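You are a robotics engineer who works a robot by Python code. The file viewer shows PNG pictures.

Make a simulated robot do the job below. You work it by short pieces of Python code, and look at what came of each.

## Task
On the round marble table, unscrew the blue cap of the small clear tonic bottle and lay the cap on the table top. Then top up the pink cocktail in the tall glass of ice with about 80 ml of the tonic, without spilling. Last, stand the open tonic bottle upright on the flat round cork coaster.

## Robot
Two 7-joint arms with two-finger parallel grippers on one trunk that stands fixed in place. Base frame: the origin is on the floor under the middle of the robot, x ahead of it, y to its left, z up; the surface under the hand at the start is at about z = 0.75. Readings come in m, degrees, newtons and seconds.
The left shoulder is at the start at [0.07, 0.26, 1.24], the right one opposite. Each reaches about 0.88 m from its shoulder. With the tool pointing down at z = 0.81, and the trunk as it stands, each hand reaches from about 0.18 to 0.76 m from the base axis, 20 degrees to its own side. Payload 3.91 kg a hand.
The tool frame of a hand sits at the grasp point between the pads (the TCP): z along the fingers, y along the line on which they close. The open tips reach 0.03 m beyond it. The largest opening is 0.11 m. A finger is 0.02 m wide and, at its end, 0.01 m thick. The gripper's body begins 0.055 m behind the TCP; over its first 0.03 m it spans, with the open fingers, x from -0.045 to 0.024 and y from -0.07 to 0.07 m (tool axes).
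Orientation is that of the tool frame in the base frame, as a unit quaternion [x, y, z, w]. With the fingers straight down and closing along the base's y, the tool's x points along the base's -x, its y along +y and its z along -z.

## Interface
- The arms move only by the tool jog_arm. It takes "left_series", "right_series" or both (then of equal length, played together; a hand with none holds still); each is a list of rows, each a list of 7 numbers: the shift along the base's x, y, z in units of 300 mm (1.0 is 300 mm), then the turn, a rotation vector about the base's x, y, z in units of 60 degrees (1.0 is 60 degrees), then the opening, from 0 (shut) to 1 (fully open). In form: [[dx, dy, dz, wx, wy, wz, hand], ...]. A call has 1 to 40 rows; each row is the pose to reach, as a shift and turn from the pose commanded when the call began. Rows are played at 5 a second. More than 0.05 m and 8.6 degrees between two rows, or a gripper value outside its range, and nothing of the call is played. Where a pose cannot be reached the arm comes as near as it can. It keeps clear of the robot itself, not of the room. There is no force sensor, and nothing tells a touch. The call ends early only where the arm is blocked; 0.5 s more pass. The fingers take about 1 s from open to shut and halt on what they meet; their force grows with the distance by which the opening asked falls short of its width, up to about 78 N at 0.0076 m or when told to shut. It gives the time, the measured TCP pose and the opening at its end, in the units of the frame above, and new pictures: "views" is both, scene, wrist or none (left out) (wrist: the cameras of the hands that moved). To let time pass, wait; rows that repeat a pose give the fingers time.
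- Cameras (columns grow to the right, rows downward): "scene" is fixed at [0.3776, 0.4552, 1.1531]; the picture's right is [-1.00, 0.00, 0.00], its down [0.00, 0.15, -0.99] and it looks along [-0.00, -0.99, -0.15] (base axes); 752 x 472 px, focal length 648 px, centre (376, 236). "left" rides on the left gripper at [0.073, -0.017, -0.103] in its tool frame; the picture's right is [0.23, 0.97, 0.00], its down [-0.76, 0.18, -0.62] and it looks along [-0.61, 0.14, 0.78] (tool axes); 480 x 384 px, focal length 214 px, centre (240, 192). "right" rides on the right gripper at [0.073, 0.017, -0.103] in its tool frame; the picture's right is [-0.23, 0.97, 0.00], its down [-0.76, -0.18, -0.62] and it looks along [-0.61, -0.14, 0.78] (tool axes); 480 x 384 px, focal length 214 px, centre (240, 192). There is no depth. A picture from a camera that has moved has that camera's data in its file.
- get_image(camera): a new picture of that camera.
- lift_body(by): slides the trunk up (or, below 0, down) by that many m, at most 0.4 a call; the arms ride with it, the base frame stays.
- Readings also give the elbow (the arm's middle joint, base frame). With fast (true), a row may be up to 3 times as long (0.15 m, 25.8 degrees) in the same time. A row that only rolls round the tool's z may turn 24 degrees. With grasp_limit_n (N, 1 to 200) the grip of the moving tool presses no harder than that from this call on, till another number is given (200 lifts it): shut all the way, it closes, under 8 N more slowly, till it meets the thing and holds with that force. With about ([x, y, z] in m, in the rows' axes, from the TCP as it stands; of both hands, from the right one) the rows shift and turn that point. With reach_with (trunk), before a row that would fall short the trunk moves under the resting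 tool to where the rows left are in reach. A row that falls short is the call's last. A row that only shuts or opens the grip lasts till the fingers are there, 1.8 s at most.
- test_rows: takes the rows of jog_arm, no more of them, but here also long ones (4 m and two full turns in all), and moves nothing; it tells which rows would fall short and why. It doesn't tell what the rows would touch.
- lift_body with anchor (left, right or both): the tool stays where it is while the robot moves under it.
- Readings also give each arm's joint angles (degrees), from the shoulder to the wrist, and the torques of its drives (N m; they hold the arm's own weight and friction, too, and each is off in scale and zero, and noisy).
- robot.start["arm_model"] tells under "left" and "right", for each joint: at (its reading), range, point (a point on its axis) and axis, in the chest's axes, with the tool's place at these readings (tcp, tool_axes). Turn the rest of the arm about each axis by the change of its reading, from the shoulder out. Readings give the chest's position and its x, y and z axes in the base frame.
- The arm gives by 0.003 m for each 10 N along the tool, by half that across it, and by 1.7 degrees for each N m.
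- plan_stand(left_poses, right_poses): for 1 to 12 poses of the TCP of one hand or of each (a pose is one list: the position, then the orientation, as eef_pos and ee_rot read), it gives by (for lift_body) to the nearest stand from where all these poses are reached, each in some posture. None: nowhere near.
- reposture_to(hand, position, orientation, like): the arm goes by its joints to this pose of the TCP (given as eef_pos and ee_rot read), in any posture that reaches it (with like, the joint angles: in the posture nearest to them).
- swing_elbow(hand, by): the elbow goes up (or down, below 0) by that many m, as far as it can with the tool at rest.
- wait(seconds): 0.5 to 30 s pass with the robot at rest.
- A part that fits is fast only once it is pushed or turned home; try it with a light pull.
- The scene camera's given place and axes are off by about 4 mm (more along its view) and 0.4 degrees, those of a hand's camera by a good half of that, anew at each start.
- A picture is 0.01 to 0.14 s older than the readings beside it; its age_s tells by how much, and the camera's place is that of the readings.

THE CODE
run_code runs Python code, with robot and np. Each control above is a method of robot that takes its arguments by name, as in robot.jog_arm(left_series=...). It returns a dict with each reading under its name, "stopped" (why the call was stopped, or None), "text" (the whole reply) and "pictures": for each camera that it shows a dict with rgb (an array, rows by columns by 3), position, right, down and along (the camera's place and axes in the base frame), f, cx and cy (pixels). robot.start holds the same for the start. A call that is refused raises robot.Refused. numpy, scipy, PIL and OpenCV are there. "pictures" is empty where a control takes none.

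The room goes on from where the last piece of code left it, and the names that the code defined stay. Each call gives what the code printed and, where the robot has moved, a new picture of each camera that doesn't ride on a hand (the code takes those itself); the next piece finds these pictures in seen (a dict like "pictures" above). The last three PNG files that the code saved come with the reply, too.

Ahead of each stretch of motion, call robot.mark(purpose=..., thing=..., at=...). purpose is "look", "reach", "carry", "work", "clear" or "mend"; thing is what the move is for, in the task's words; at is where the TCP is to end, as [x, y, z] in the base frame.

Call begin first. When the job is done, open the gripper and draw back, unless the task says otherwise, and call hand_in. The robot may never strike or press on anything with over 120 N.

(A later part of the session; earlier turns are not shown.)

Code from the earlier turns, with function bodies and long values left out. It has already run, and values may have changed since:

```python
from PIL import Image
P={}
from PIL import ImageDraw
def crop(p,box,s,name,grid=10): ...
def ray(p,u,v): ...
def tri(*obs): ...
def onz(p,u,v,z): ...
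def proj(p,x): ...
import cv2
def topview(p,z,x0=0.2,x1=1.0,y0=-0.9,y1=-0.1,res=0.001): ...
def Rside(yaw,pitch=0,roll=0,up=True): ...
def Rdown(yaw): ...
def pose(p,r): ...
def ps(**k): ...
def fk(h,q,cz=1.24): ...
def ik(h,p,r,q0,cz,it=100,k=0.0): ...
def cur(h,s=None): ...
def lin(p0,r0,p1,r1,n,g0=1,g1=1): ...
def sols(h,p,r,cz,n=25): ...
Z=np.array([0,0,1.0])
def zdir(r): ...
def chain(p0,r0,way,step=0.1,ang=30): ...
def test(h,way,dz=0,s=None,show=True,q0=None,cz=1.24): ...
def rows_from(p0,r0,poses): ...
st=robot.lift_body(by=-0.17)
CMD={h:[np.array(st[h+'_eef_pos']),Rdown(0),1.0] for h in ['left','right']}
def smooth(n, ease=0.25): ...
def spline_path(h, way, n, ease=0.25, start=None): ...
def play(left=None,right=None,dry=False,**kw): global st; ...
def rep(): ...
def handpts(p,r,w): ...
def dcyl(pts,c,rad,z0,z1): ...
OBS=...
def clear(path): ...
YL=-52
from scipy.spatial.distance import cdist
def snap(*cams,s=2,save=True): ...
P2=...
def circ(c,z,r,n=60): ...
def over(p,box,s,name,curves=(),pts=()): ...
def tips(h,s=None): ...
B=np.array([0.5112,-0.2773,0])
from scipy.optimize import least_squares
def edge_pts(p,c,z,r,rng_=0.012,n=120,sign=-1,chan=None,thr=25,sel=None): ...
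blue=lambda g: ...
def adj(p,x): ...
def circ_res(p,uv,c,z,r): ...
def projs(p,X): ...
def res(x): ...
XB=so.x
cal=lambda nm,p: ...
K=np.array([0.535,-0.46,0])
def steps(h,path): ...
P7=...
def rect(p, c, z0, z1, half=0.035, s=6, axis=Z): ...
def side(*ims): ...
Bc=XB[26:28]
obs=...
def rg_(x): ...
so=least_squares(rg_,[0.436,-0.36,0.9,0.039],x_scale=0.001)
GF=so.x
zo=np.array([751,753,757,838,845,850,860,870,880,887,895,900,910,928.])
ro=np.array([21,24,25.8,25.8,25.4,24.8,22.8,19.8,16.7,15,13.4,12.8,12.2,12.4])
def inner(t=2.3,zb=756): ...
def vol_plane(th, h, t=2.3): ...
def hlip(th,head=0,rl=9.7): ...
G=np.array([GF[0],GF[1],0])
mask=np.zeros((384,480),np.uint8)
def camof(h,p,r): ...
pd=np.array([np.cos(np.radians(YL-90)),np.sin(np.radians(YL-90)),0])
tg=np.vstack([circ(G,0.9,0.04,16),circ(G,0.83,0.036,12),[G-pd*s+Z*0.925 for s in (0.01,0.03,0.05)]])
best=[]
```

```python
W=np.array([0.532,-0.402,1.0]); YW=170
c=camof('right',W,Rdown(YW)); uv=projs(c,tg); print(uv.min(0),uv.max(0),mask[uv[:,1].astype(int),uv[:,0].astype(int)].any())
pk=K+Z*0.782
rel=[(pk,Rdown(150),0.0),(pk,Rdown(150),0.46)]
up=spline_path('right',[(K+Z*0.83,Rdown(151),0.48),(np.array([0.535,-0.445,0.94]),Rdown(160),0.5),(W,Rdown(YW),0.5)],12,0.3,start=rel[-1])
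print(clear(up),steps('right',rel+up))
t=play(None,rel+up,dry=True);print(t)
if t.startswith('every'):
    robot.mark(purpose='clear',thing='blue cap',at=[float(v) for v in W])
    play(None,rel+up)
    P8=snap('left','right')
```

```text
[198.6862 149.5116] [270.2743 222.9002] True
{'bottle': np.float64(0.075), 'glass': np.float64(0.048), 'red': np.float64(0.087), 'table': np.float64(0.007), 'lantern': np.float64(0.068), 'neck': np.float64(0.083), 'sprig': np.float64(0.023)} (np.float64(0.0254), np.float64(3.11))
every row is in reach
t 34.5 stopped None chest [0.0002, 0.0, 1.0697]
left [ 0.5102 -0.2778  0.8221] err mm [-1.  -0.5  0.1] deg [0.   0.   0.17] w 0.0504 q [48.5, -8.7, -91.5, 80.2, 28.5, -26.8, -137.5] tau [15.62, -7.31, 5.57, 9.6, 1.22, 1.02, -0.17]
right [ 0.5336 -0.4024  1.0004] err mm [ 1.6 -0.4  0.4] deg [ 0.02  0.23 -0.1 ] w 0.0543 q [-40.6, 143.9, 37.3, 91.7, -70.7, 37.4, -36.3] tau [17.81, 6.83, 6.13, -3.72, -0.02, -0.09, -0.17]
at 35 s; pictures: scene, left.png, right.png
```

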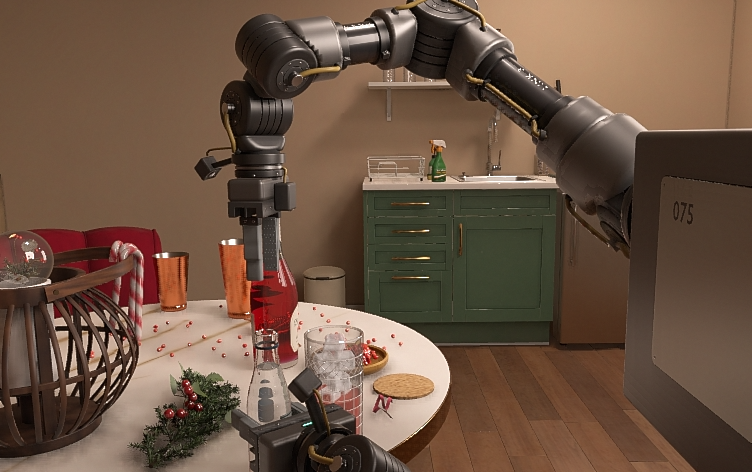

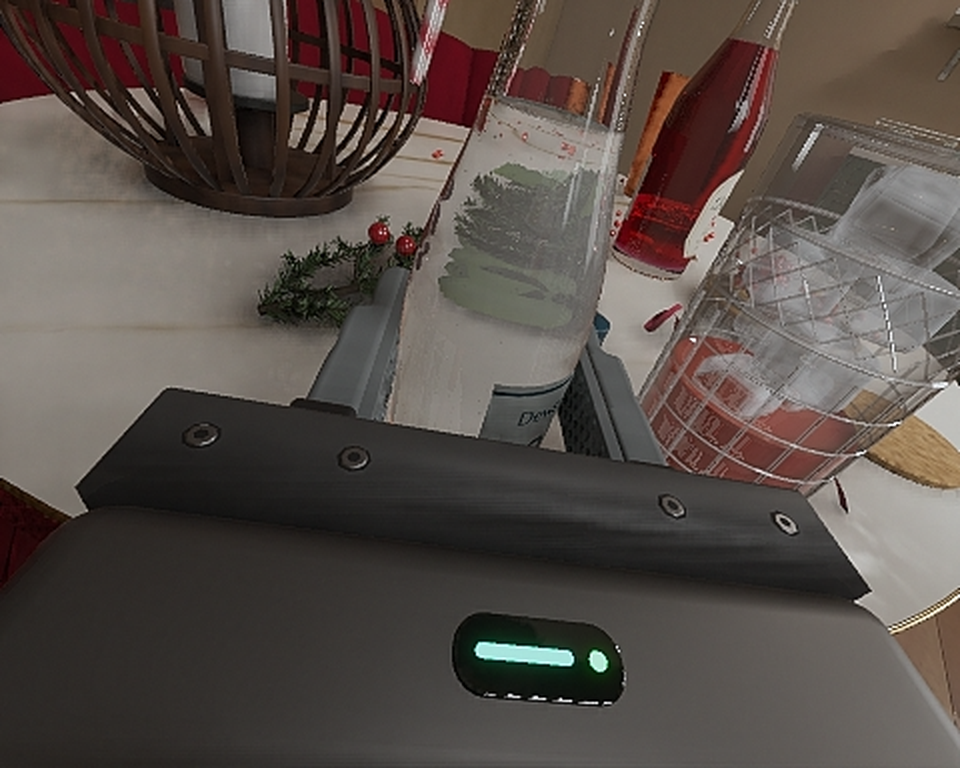

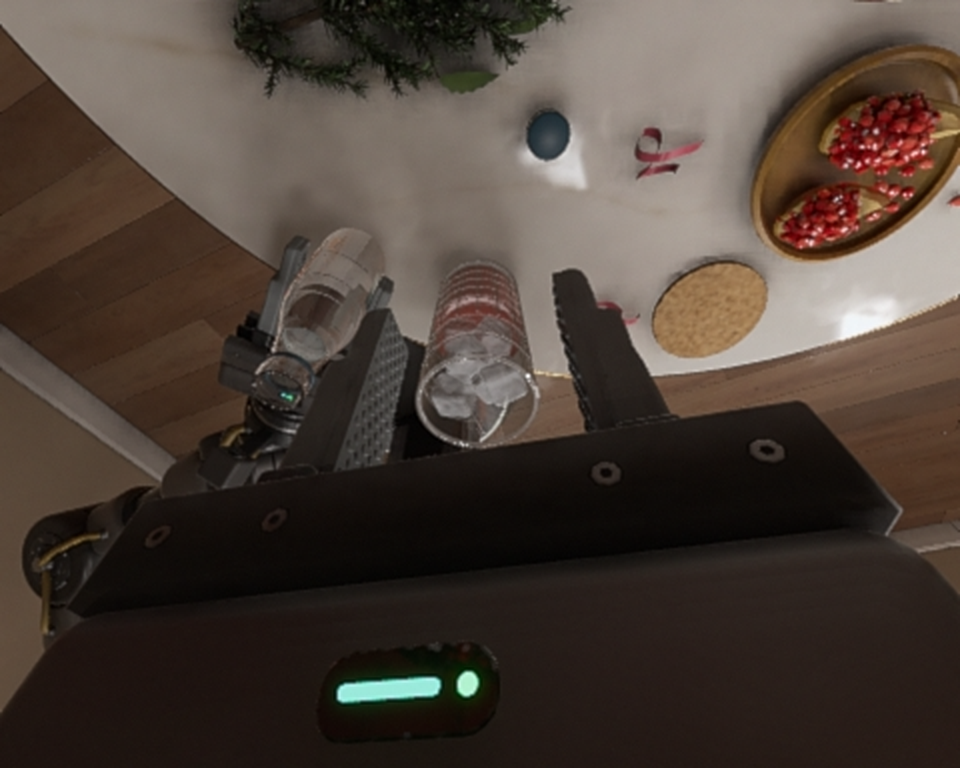

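```python
LIP=np.array([0.106,0.011,0.001])
def pourpose(th,s,z):
    r=Rside(YL,0,th); return (G-pd*s+Z*z-r.apply(LIP),r,0.0)
def botpts(p,r):
    zz=np.arange(751,928.1,3); rr=np.interp(zz,zo,ro)+np.where(zz>908,2,0); a=np.linspace(0,2*np.pi,24,endpoint=False)
    X=np.array([[(z-822)/1000,q*np.cos(b)/1000,q*np.sin(b)/1000+0.001] for z,q in zip(zz,rr) for b in a])
    return p+r.apply(X)
def bclear(path,keys=('glass','table')): return {k:round(float(min(dcyl(botpts(p,r),*OBS[k]) for p,r,g in path)),4) for k in keys}
p0=CMD['left'][0]
way=[(p0+Z*0.022,Rside(YL,0,2),0.0),pourpose(28,0.058,0.948),pourpose(50,0.03,0.937),pourpose(64,0.014,0.927)]
for w in way: print(w[0])
lp=spline_path('left',way,22,0.3)
print(steps('left',lp),bclear(lp[2:]),clear([(p,r,0.46) for p,r,g in lp])['glass'])
print('to right hand',min(cdist(np.vstack([botpts(p,r),handpts(p,r,0.05)]),handpts(W,Rdown(YW),0.055)).min() for p,r,g in lp))
def pz(th): return pourpose(th,np.interp(th,[64,71,90],[0.014,0.012,0.012]),np.interp(th,[64,71,84,90],[0.927,0.923,0.917,0.916]))
for th in (64,68,71,76,80,84,88): print(th,pz(th)[0],bclear([pz(th)]))
print(play(lp+[pz(t) for t in range(66,90,2)],None,dry=True))
```

```text
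[ 0.5112 -0.2773  0.844 ]
[ 0.5294 -0.289   0.8596]
[ 0.53   -0.2885  0.8773]
[ 0.5267 -0.2911  0.8904]
(np.float64(0.0101), np.float64(4.37)) {'glass': 0.0096, 'table': 0.0215} 0.032
to right hand 0.04318788850256661
64 [ 0.5267 -0.2911  0.8904] {'glass': 0.0096, 'table': 0.0886}
68 [ 0.5276 -0.2904  0.8952] {'glass': 0.0096, 'table': 0.0969}
71 [ 0.5281 -0.2901  0.8989] {'glass': 0.0096, 'table': 0.1033}
76 [ 0.5294 -0.289   0.9057] {'glass': 0.0104, 'table': 0.115}
80 [ 0.53   -0.2885  0.9113] {'glass': 0.0109, 'table': 0.1246}
84 [ 0.5302 -0.2884  0.9169] {'glass': 0.0109, 'table': 0.1344}
88 [ 0.53   -0.2885  0.9236] {'glass': 0.0115, 'table': 0.1456}
every row is in reach
at 35 s; pictures: scene
```

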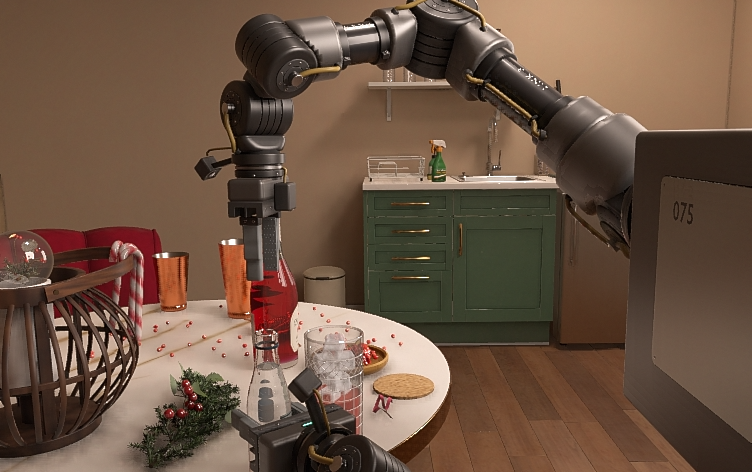

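```python
robot.mark(purpose='carry',thing='open tonic bottle to the tall glass',at=[float(v) for v in lp[-1][0]])
play(lp,None)
def tilt():
    p,r=cur('left'); return np.degrees(np.arccos(r.as_matrix()[2,0]))
print('tilt',tilt())
P9=snap('left','right')
p,r=cur('left'); a=np.linspace(0,2*np.pi,30)
mouth=p+r.apply(np.c_[np.full(30,0.106),0.0124*np.cos(a),0.001+0.0124*np.sin(a)])
over(cal('right',P9['right']),(160,110,320,250),7,'a.png',[circ(G,0.9003,0.0385),mouth],[G+Z*0.9])
```

```text
t 40.2 stopped None chest [0.0005, -0.0004, 1.0698]
left [ 0.527  -0.2913  0.8912] err mm [ 0.3 -0.2  0.8] deg [-0.19 -0.03  0.09] w 0.0504 q [78.8, -13.7, -117.7, 81.6, 33.6, -44.0, -164.2] tau [20.88, -1.18, 8.58, 3.45, 2.55, 0.58, -0.19]
right [ 0.5338 -0.4033  0.9985] err mm [ 1.8 -1.3 -1.5] deg [ 0.03  0.34 -0.1 ] w 0.0543 q [-40.6, 143.8, 37.4, 91.9, -70.7, 37.3, -36.0] tau [17.85, 6.7, 6.16, -3.9, 0.09, -0.2, -0.2]
tilt 63.90922214312354
at 41 s; pictures: scene, left.png, right.png, a.png
```

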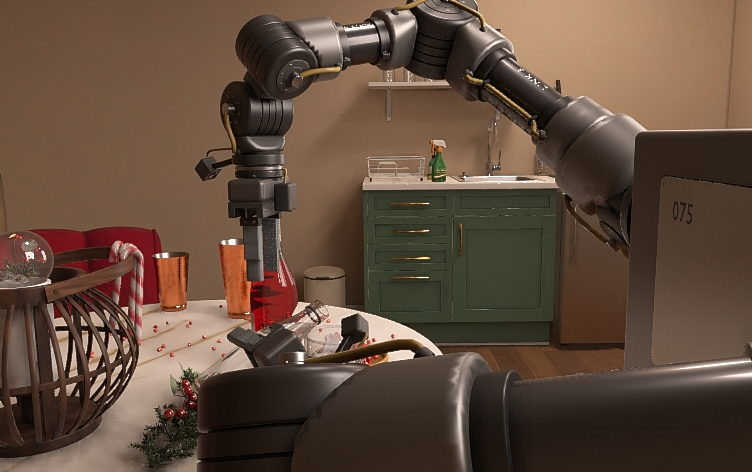

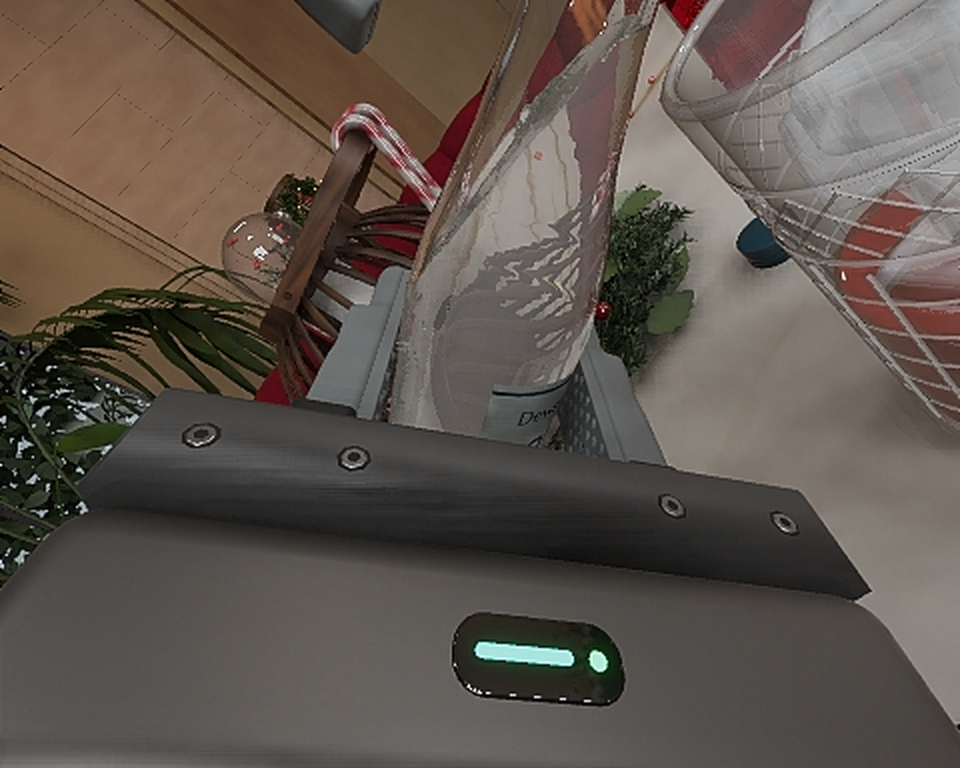

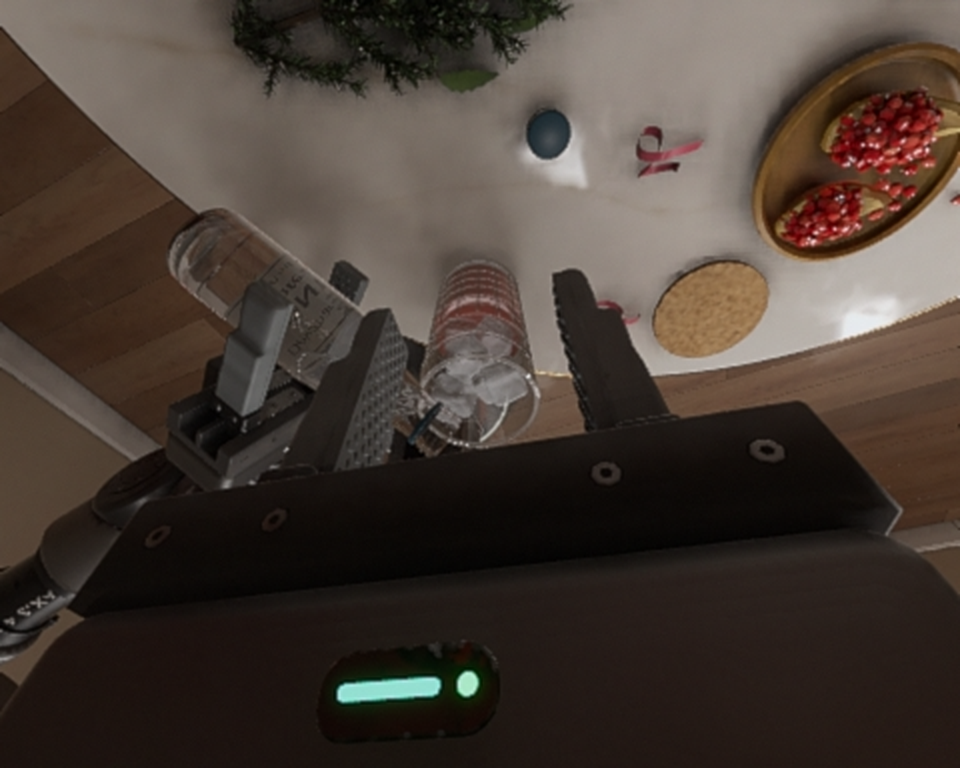

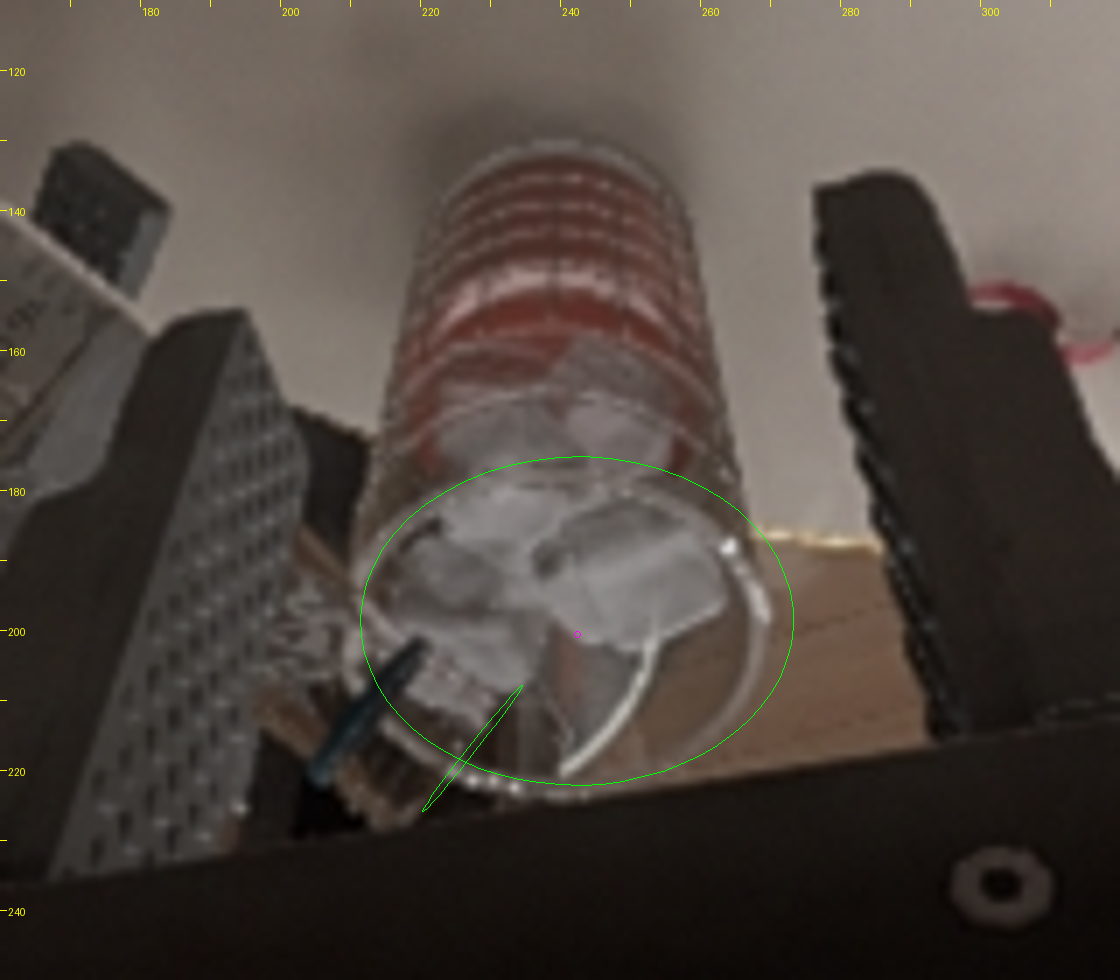

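```python
from scipy.optimize import brentq
V0=vol_plane(0,887.3)
def level_curve(V,s=None):
    p,r=cur('left',s); M=r.as_matrix(); th=np.degrees(np.arccos(M[2,0]))
    h=brentq(lambda h:vol_plane(max(th,0.01),h)-V,-100,1000)
    z,ri=inner(); t=np.radians(th); x=(z*np.cos(t)-h)/np.sin(t); ok=np.abs(x)<ri
    w=np.sqrt(ri[ok]**2-x[ok]**2)
    near=np.c_[(z[ok]-822)/1000,x[ok]/1000,0.001-w/1000]; far=np.c_[(z[ok]-822)/1000,x[ok]/1000,0.001+w/1000]
    return p+r.apply(near[::6]),p+r.apply(far[::6]),h-hlip(th)
def lev_pic(pic,poured,name,box=(185,0,345,230),s=5):
    p=cal('left',pic); im0=crop(p,box,s,name); im=im0.copy(); d=ImageDraw.Draw(im)
    cols=[(0,255,0),(255,255,0),(0,255,255),(255,0,255)]
    for v,c in zip(poured,cols):
        n,f,hd=level_curve(V0-v); print('poured',v,'head mm %.1f'%hd,c)
        for u in (projs(p,n)-box[:2])*s: d.ellipse([u[0]-1,u[1]-1,u[0]+1,u[1]+1],fill=c)
    side(im0,im).save(name)
lev_pic(P9['left'],[0,10],'a.png')
```

```text
poured 0 head mm -6.1 (0, 255, 0)
poured 10 head mm -11.7 (255, 255, 0)
at 41 s; pictures: a.png
```

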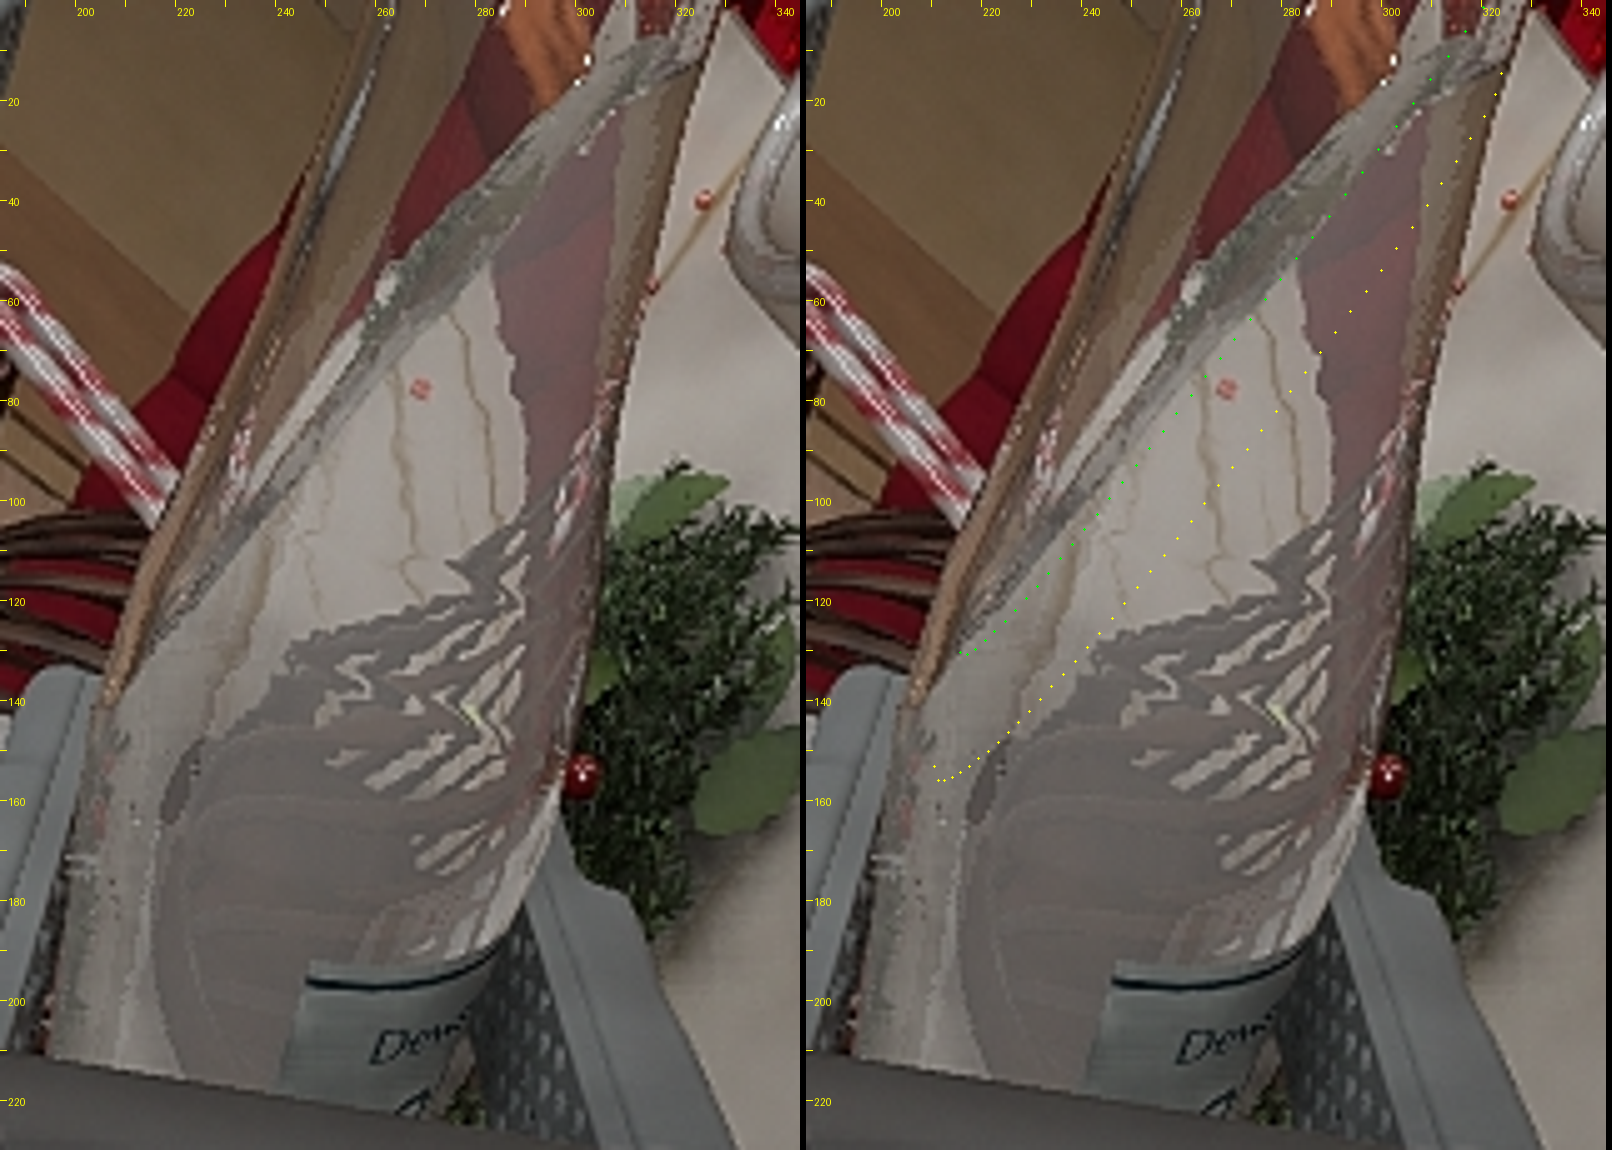

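```python
ths=[65,67,69,70.5,71.8,73,74,75,75.9,76.7,77.4,78.1,78.7,79.3,79.8,80.3,80.7,81]
lp=[pz(t) for t in ths]
robot.mark(purpose='work',thing='pour tonic into the tall glass',at=[float(v) for v in pz(84)[0]])
play(lp,None,views='both'); print('tilt',tilt())
A=st['pictures']; print(A.keys())
P10=snap('right','left',save=False)
lev_pic(P10['left'],[30,40,50,60],'a.png')
side(crop(P10['right'],(160,110,320,250),5,'b.png'),crop(A['scene'],(250,260,400,400),5,'b.png')).save('b.png')
Image.fromarray(P10['left']['rgb']).resize((960,768),Image.LANCZOS).save('left.png')
```

```text
t 44.9 stopped None chest [0.0005, -0.0004, 1.0698]
left [ 0.5294 -0.2887  0.9134] err mm [-0.7 -0.2  0.7] deg [-0.19  0.12  0.19] w 0.0504 q [86.0, -14.5, -121.0, 84.1, 31.2, -47.4, -172.1] tau [21.09, 0.41, 8.67, 1.92, 2.45, 0.2, -0.23]
right [ 0.5338 -0.4034  0.9984] err mm [ 1.8 -1.4 -1.6] deg [ 0.03  0.34 -0.1 ] w 0.0543 q [-40.7, 143.8, 37.4, 91.9, -70.7, 37.3, -36.0] tau [17.71, 6.83, 6.0, -3.59, 0.1, -0.14, -0.19]
tilt 80.78898423843691
dict_keys(['scene', 'left'])
poured 30 head mm 4.2 (0, 255, 0)
poured 40 head mm 2.4 (255, 255, 0)
poured 50 head mm 0.6 (0, 255, 255)
poured 60 head mm -1.1 (255, 0, 255)
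at 47 s; pictures: scene, a.png, b.png, left.png
```

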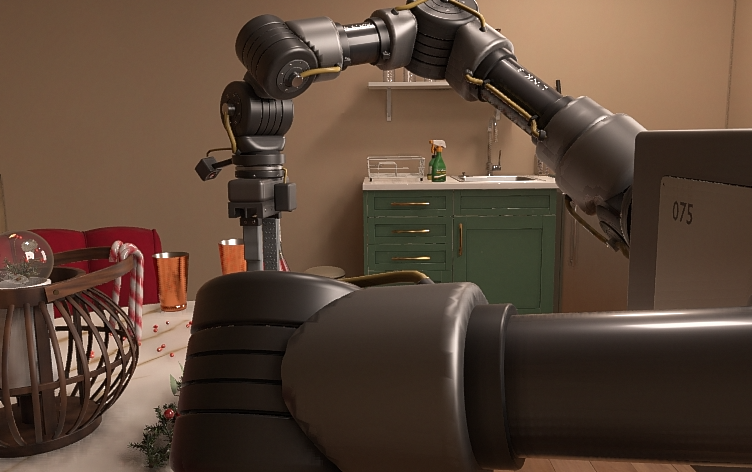

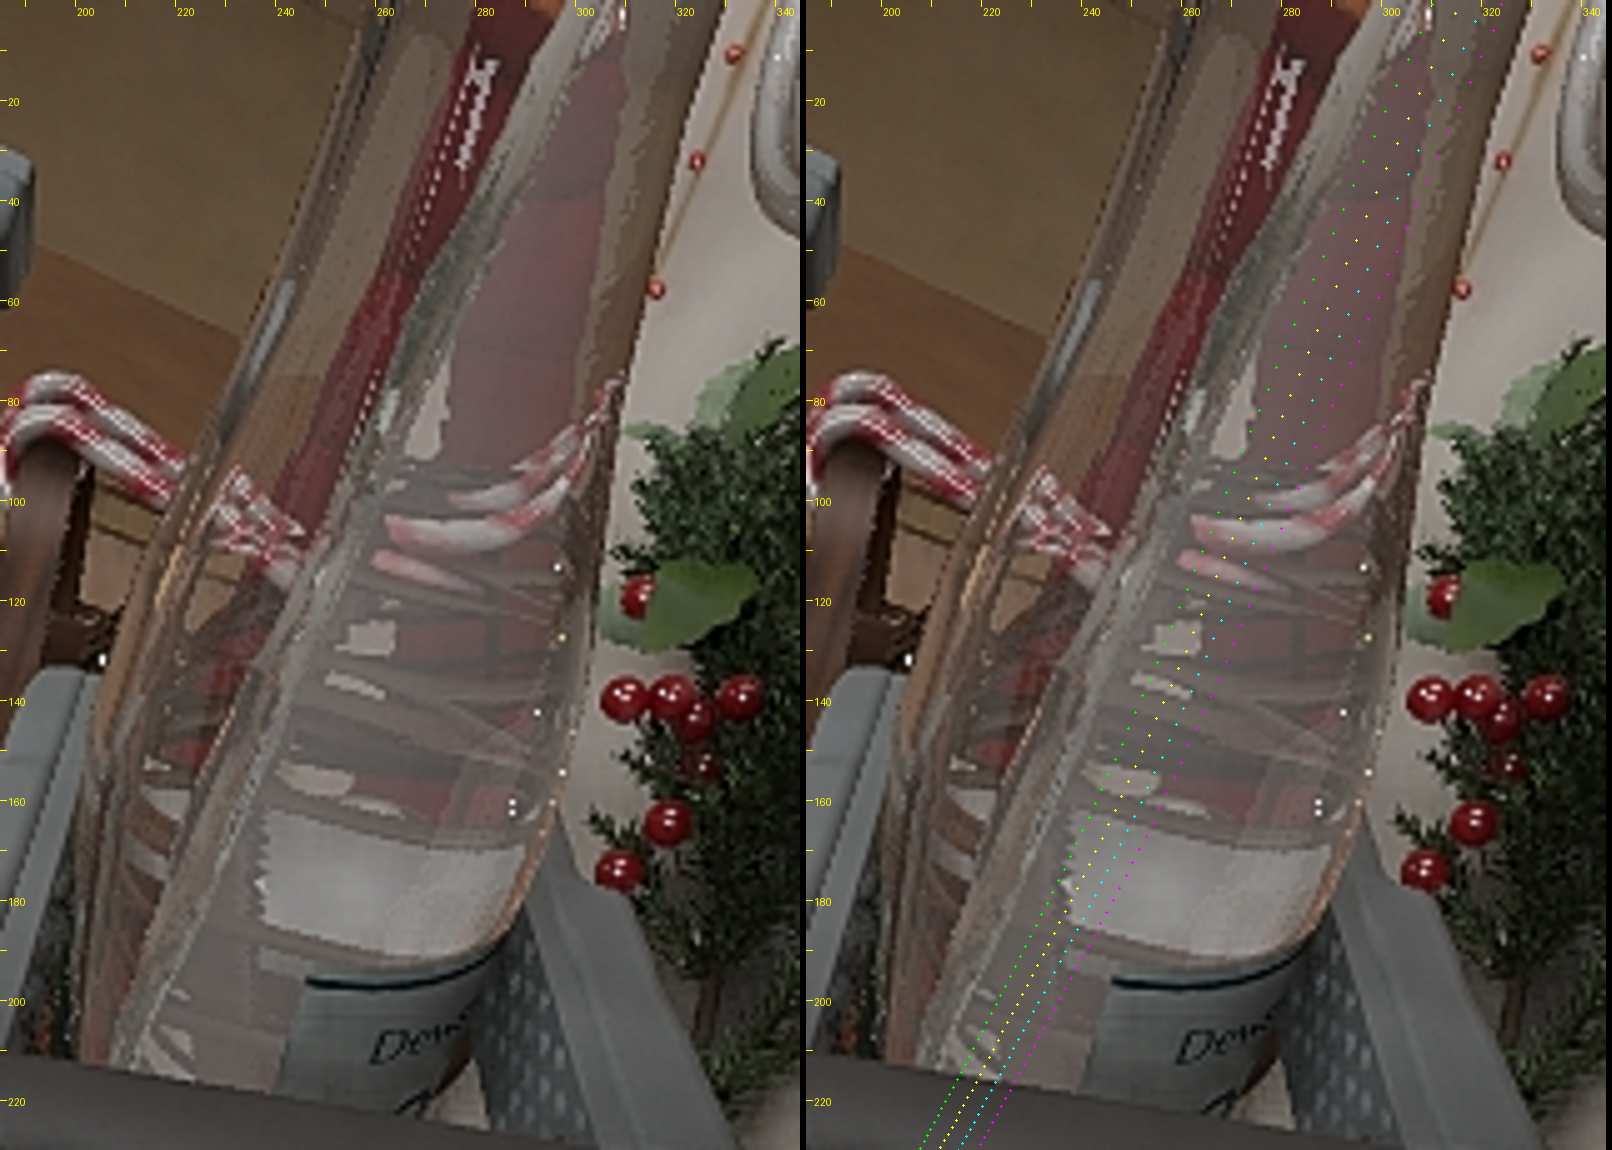

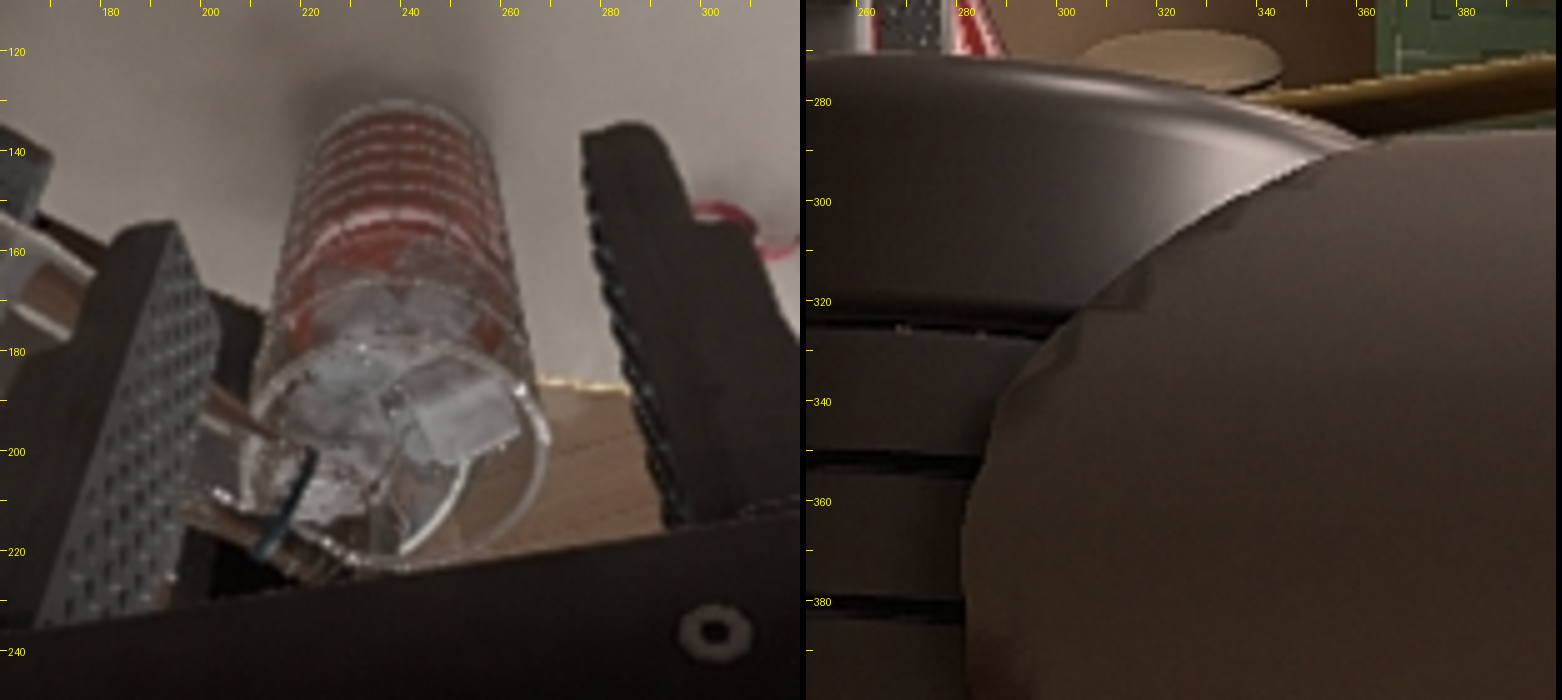

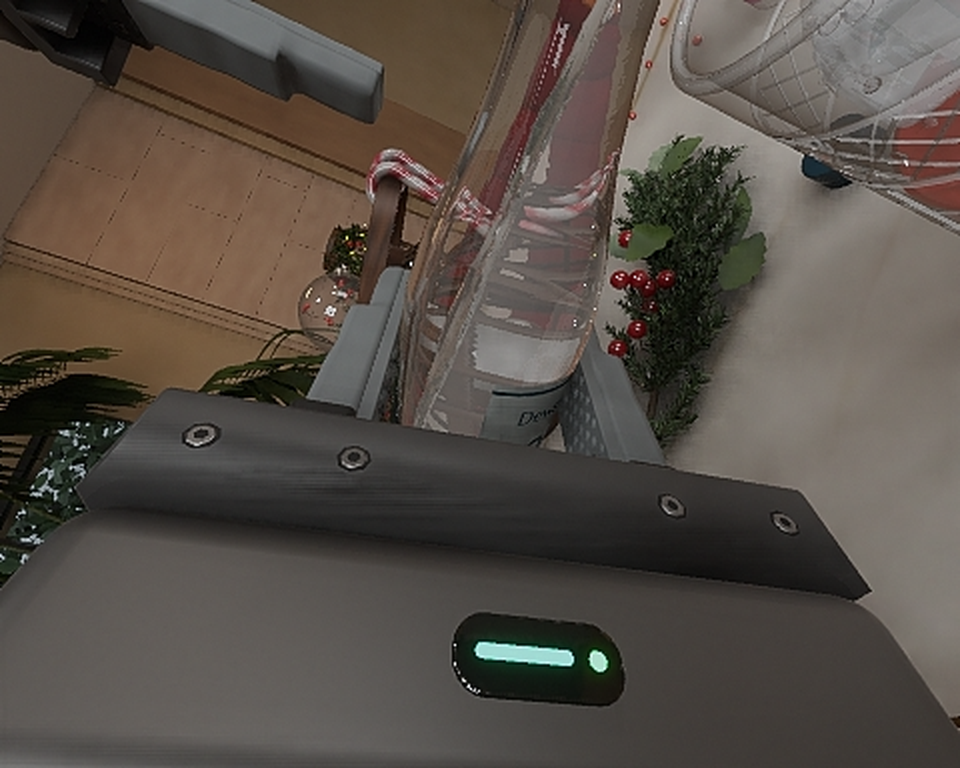

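```python
r_=robot.get_image(camera='left'); print(r_['text'],r_.get('t'))
P11={'left':r_['pictures']['left']}
P11.update(snap('right',save=False))
lev_pic(P11['left'],[20,30,40,50],'a.png')
crop(P11['right'],(160,110,320,250),6,'b.png')
```

```text
taken None
poured 20 head mm 6.1 (0, 255, 0)
poured 30 head mm 4.2 (255, 255, 0)
poured 40 head mm 2.4 (0, 255, 255)
poured 50 head mm 0.6 (255, 0, 255)
at 50 s; pictures: a.png, b.png
```

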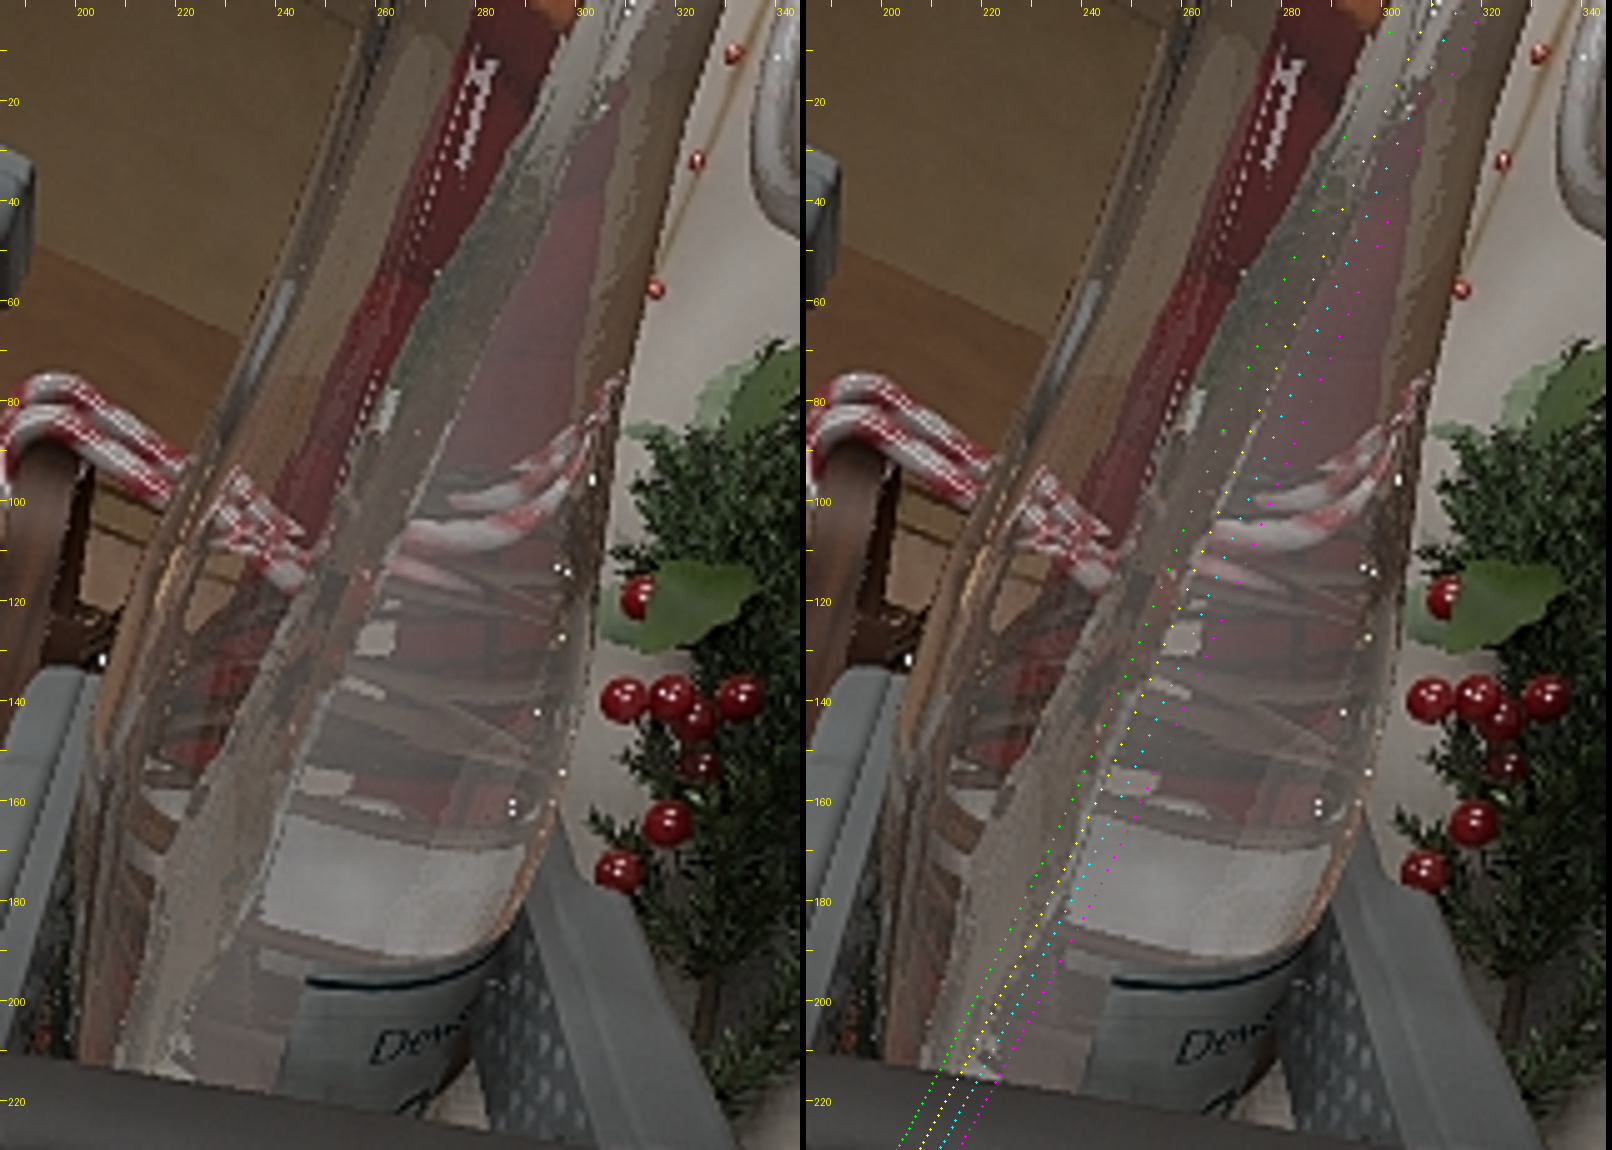

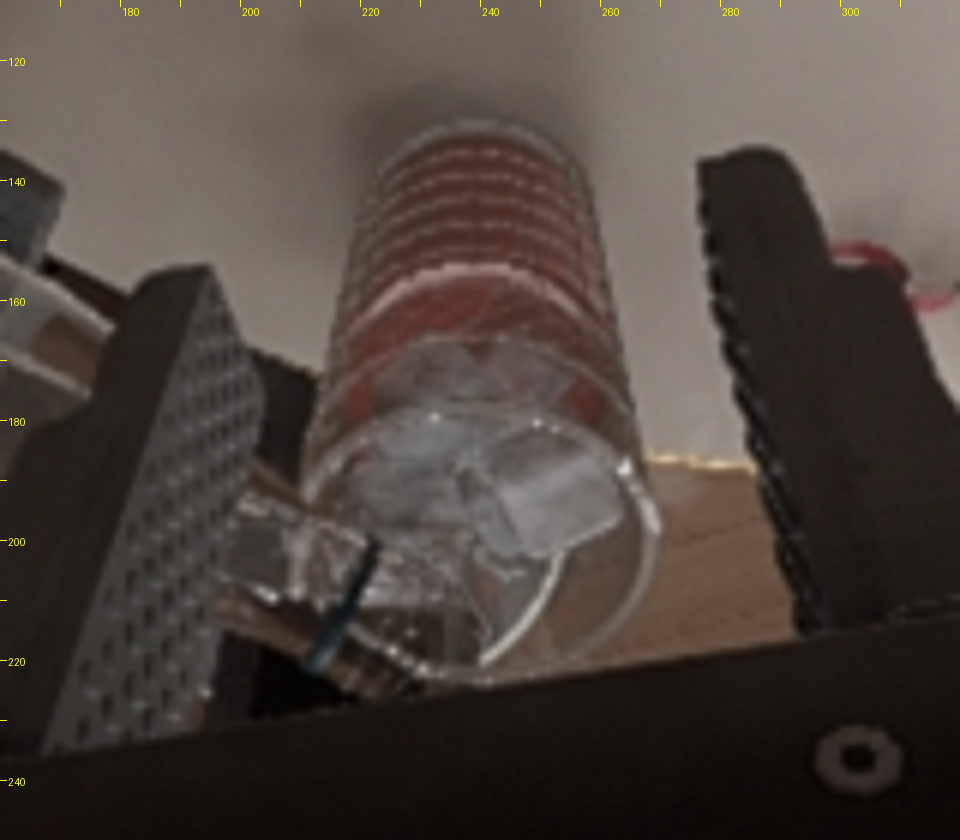

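```python
ths2=[81.5,82.1,82.7,83.2,83.6,84.0,84.3,84.6,84.9,85.1,85.3]
lp=[pz(t) for t in ths2]
play(lp,None,views='wrist'); print('tilt',tilt()); tA=st['t']
P12={'left':st['pictures']['left']}; P12.update(snap('right',save=False))
```

```text
t 54.9 stopped None chest [0.0021, 0.0001, 1.0692]
left [ 0.5301 -0.2892  0.9206] err mm [-0.1 -0.8  1.5] deg [ 0.17 -0.01  0.17] w 0.0504 q [89.2, -15.2, -122.7, 84.9, 30.0, -49.0, -172.2] tau [20.25, 0.05, 8.77, 2.01, 2.21, 0.13, -0.15]
right [ 0.5336 -0.4034  0.9985] err mm [ 1.6 -1.4 -1.5] deg [ 0.03  0.34 -0.1 ] w 0.0543 q [-41.1, 143.4, 38.5, 91.6, -71.9, 37.0, -36.5] tau [17.93, 7.2, 6.17, -3.82, 0.13, -0.23, -0.21]
tilt 85.41206459973323
at 56 s; pictures: scene
```

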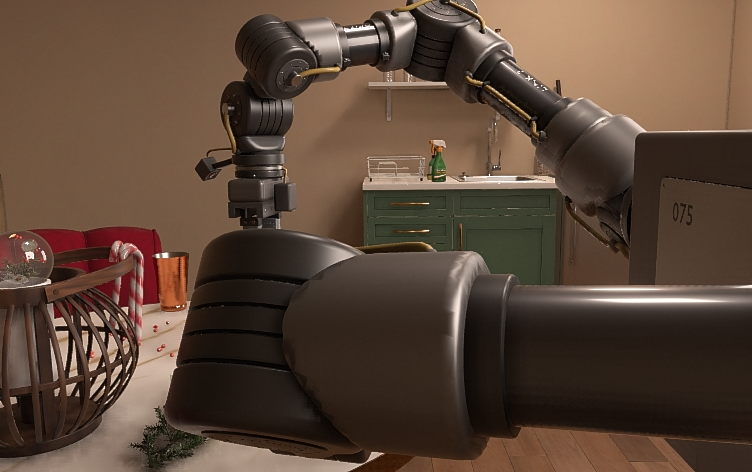

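```python
lev_pic(P12['left'],[50,60,70,80],'a.png')
crop(P12['right'],(160,110,320,250),6,'b.png')
```

```text
poured 50 head mm 8.5 (0, 255, 0)
poured 60 head mm 6.9 (255, 255, 0)
poured 70 head mm 5.3 (0, 255, 255)
poured 80 head mm 3.8 (255, 0, 255)
at 56 s; pictures: a.png, b.png
```

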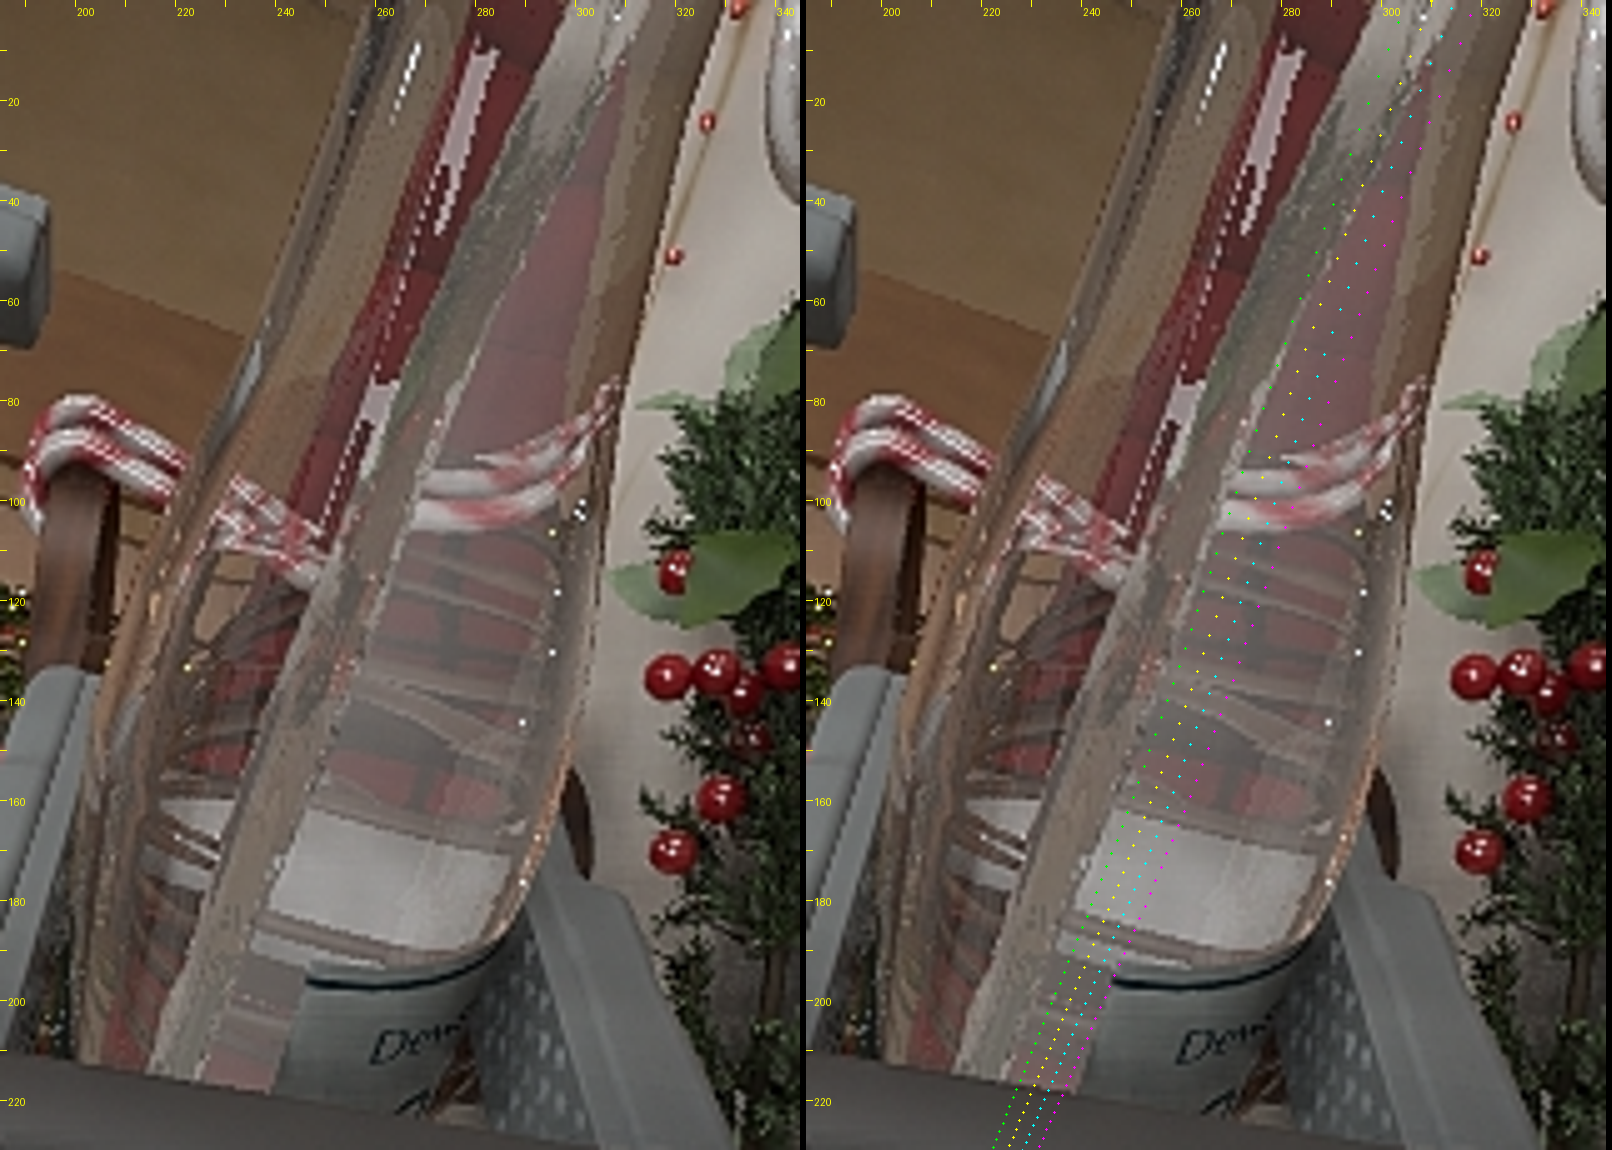

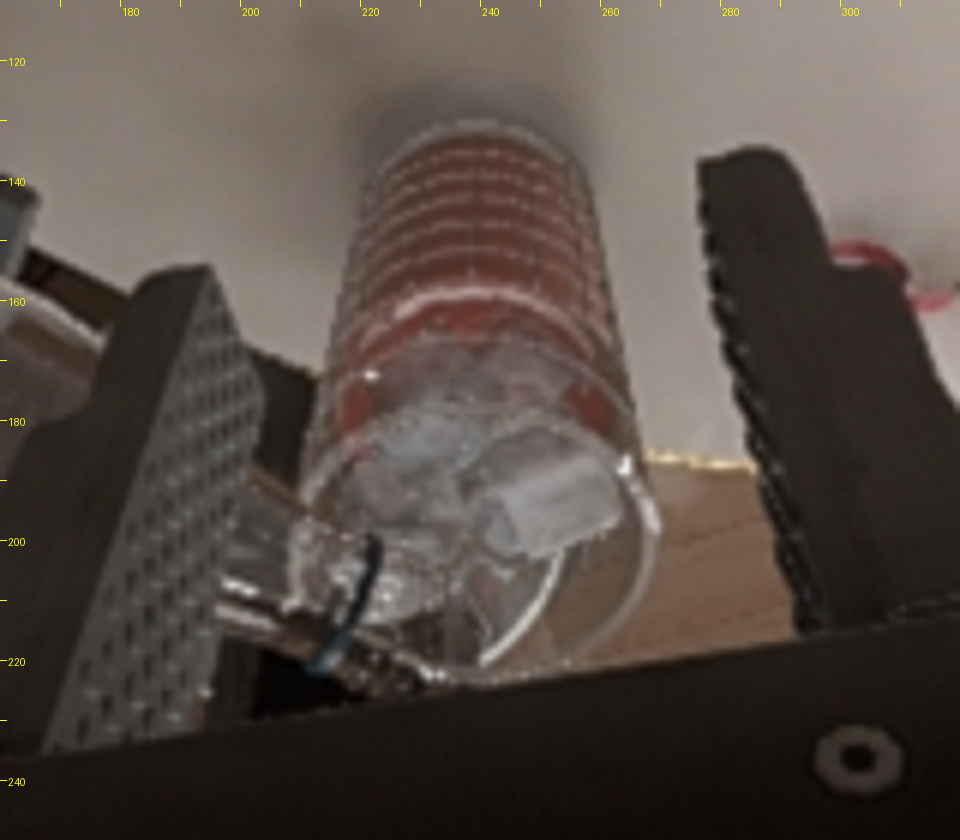

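```python
P13=snap('left',save=False)
lev_pic(P13['left'],[50,60,70,80],'a.png')
```

```text
poured 50 head mm 8.5 (0, 255, 0)
poured 60 head mm 6.9 (255, 255, 0)
poured 70 head mm 5.3 (0, 255, 255)
poured 80 head mm 3.8 (255, 0, 255)
at 59 s; pictures: a.png
```

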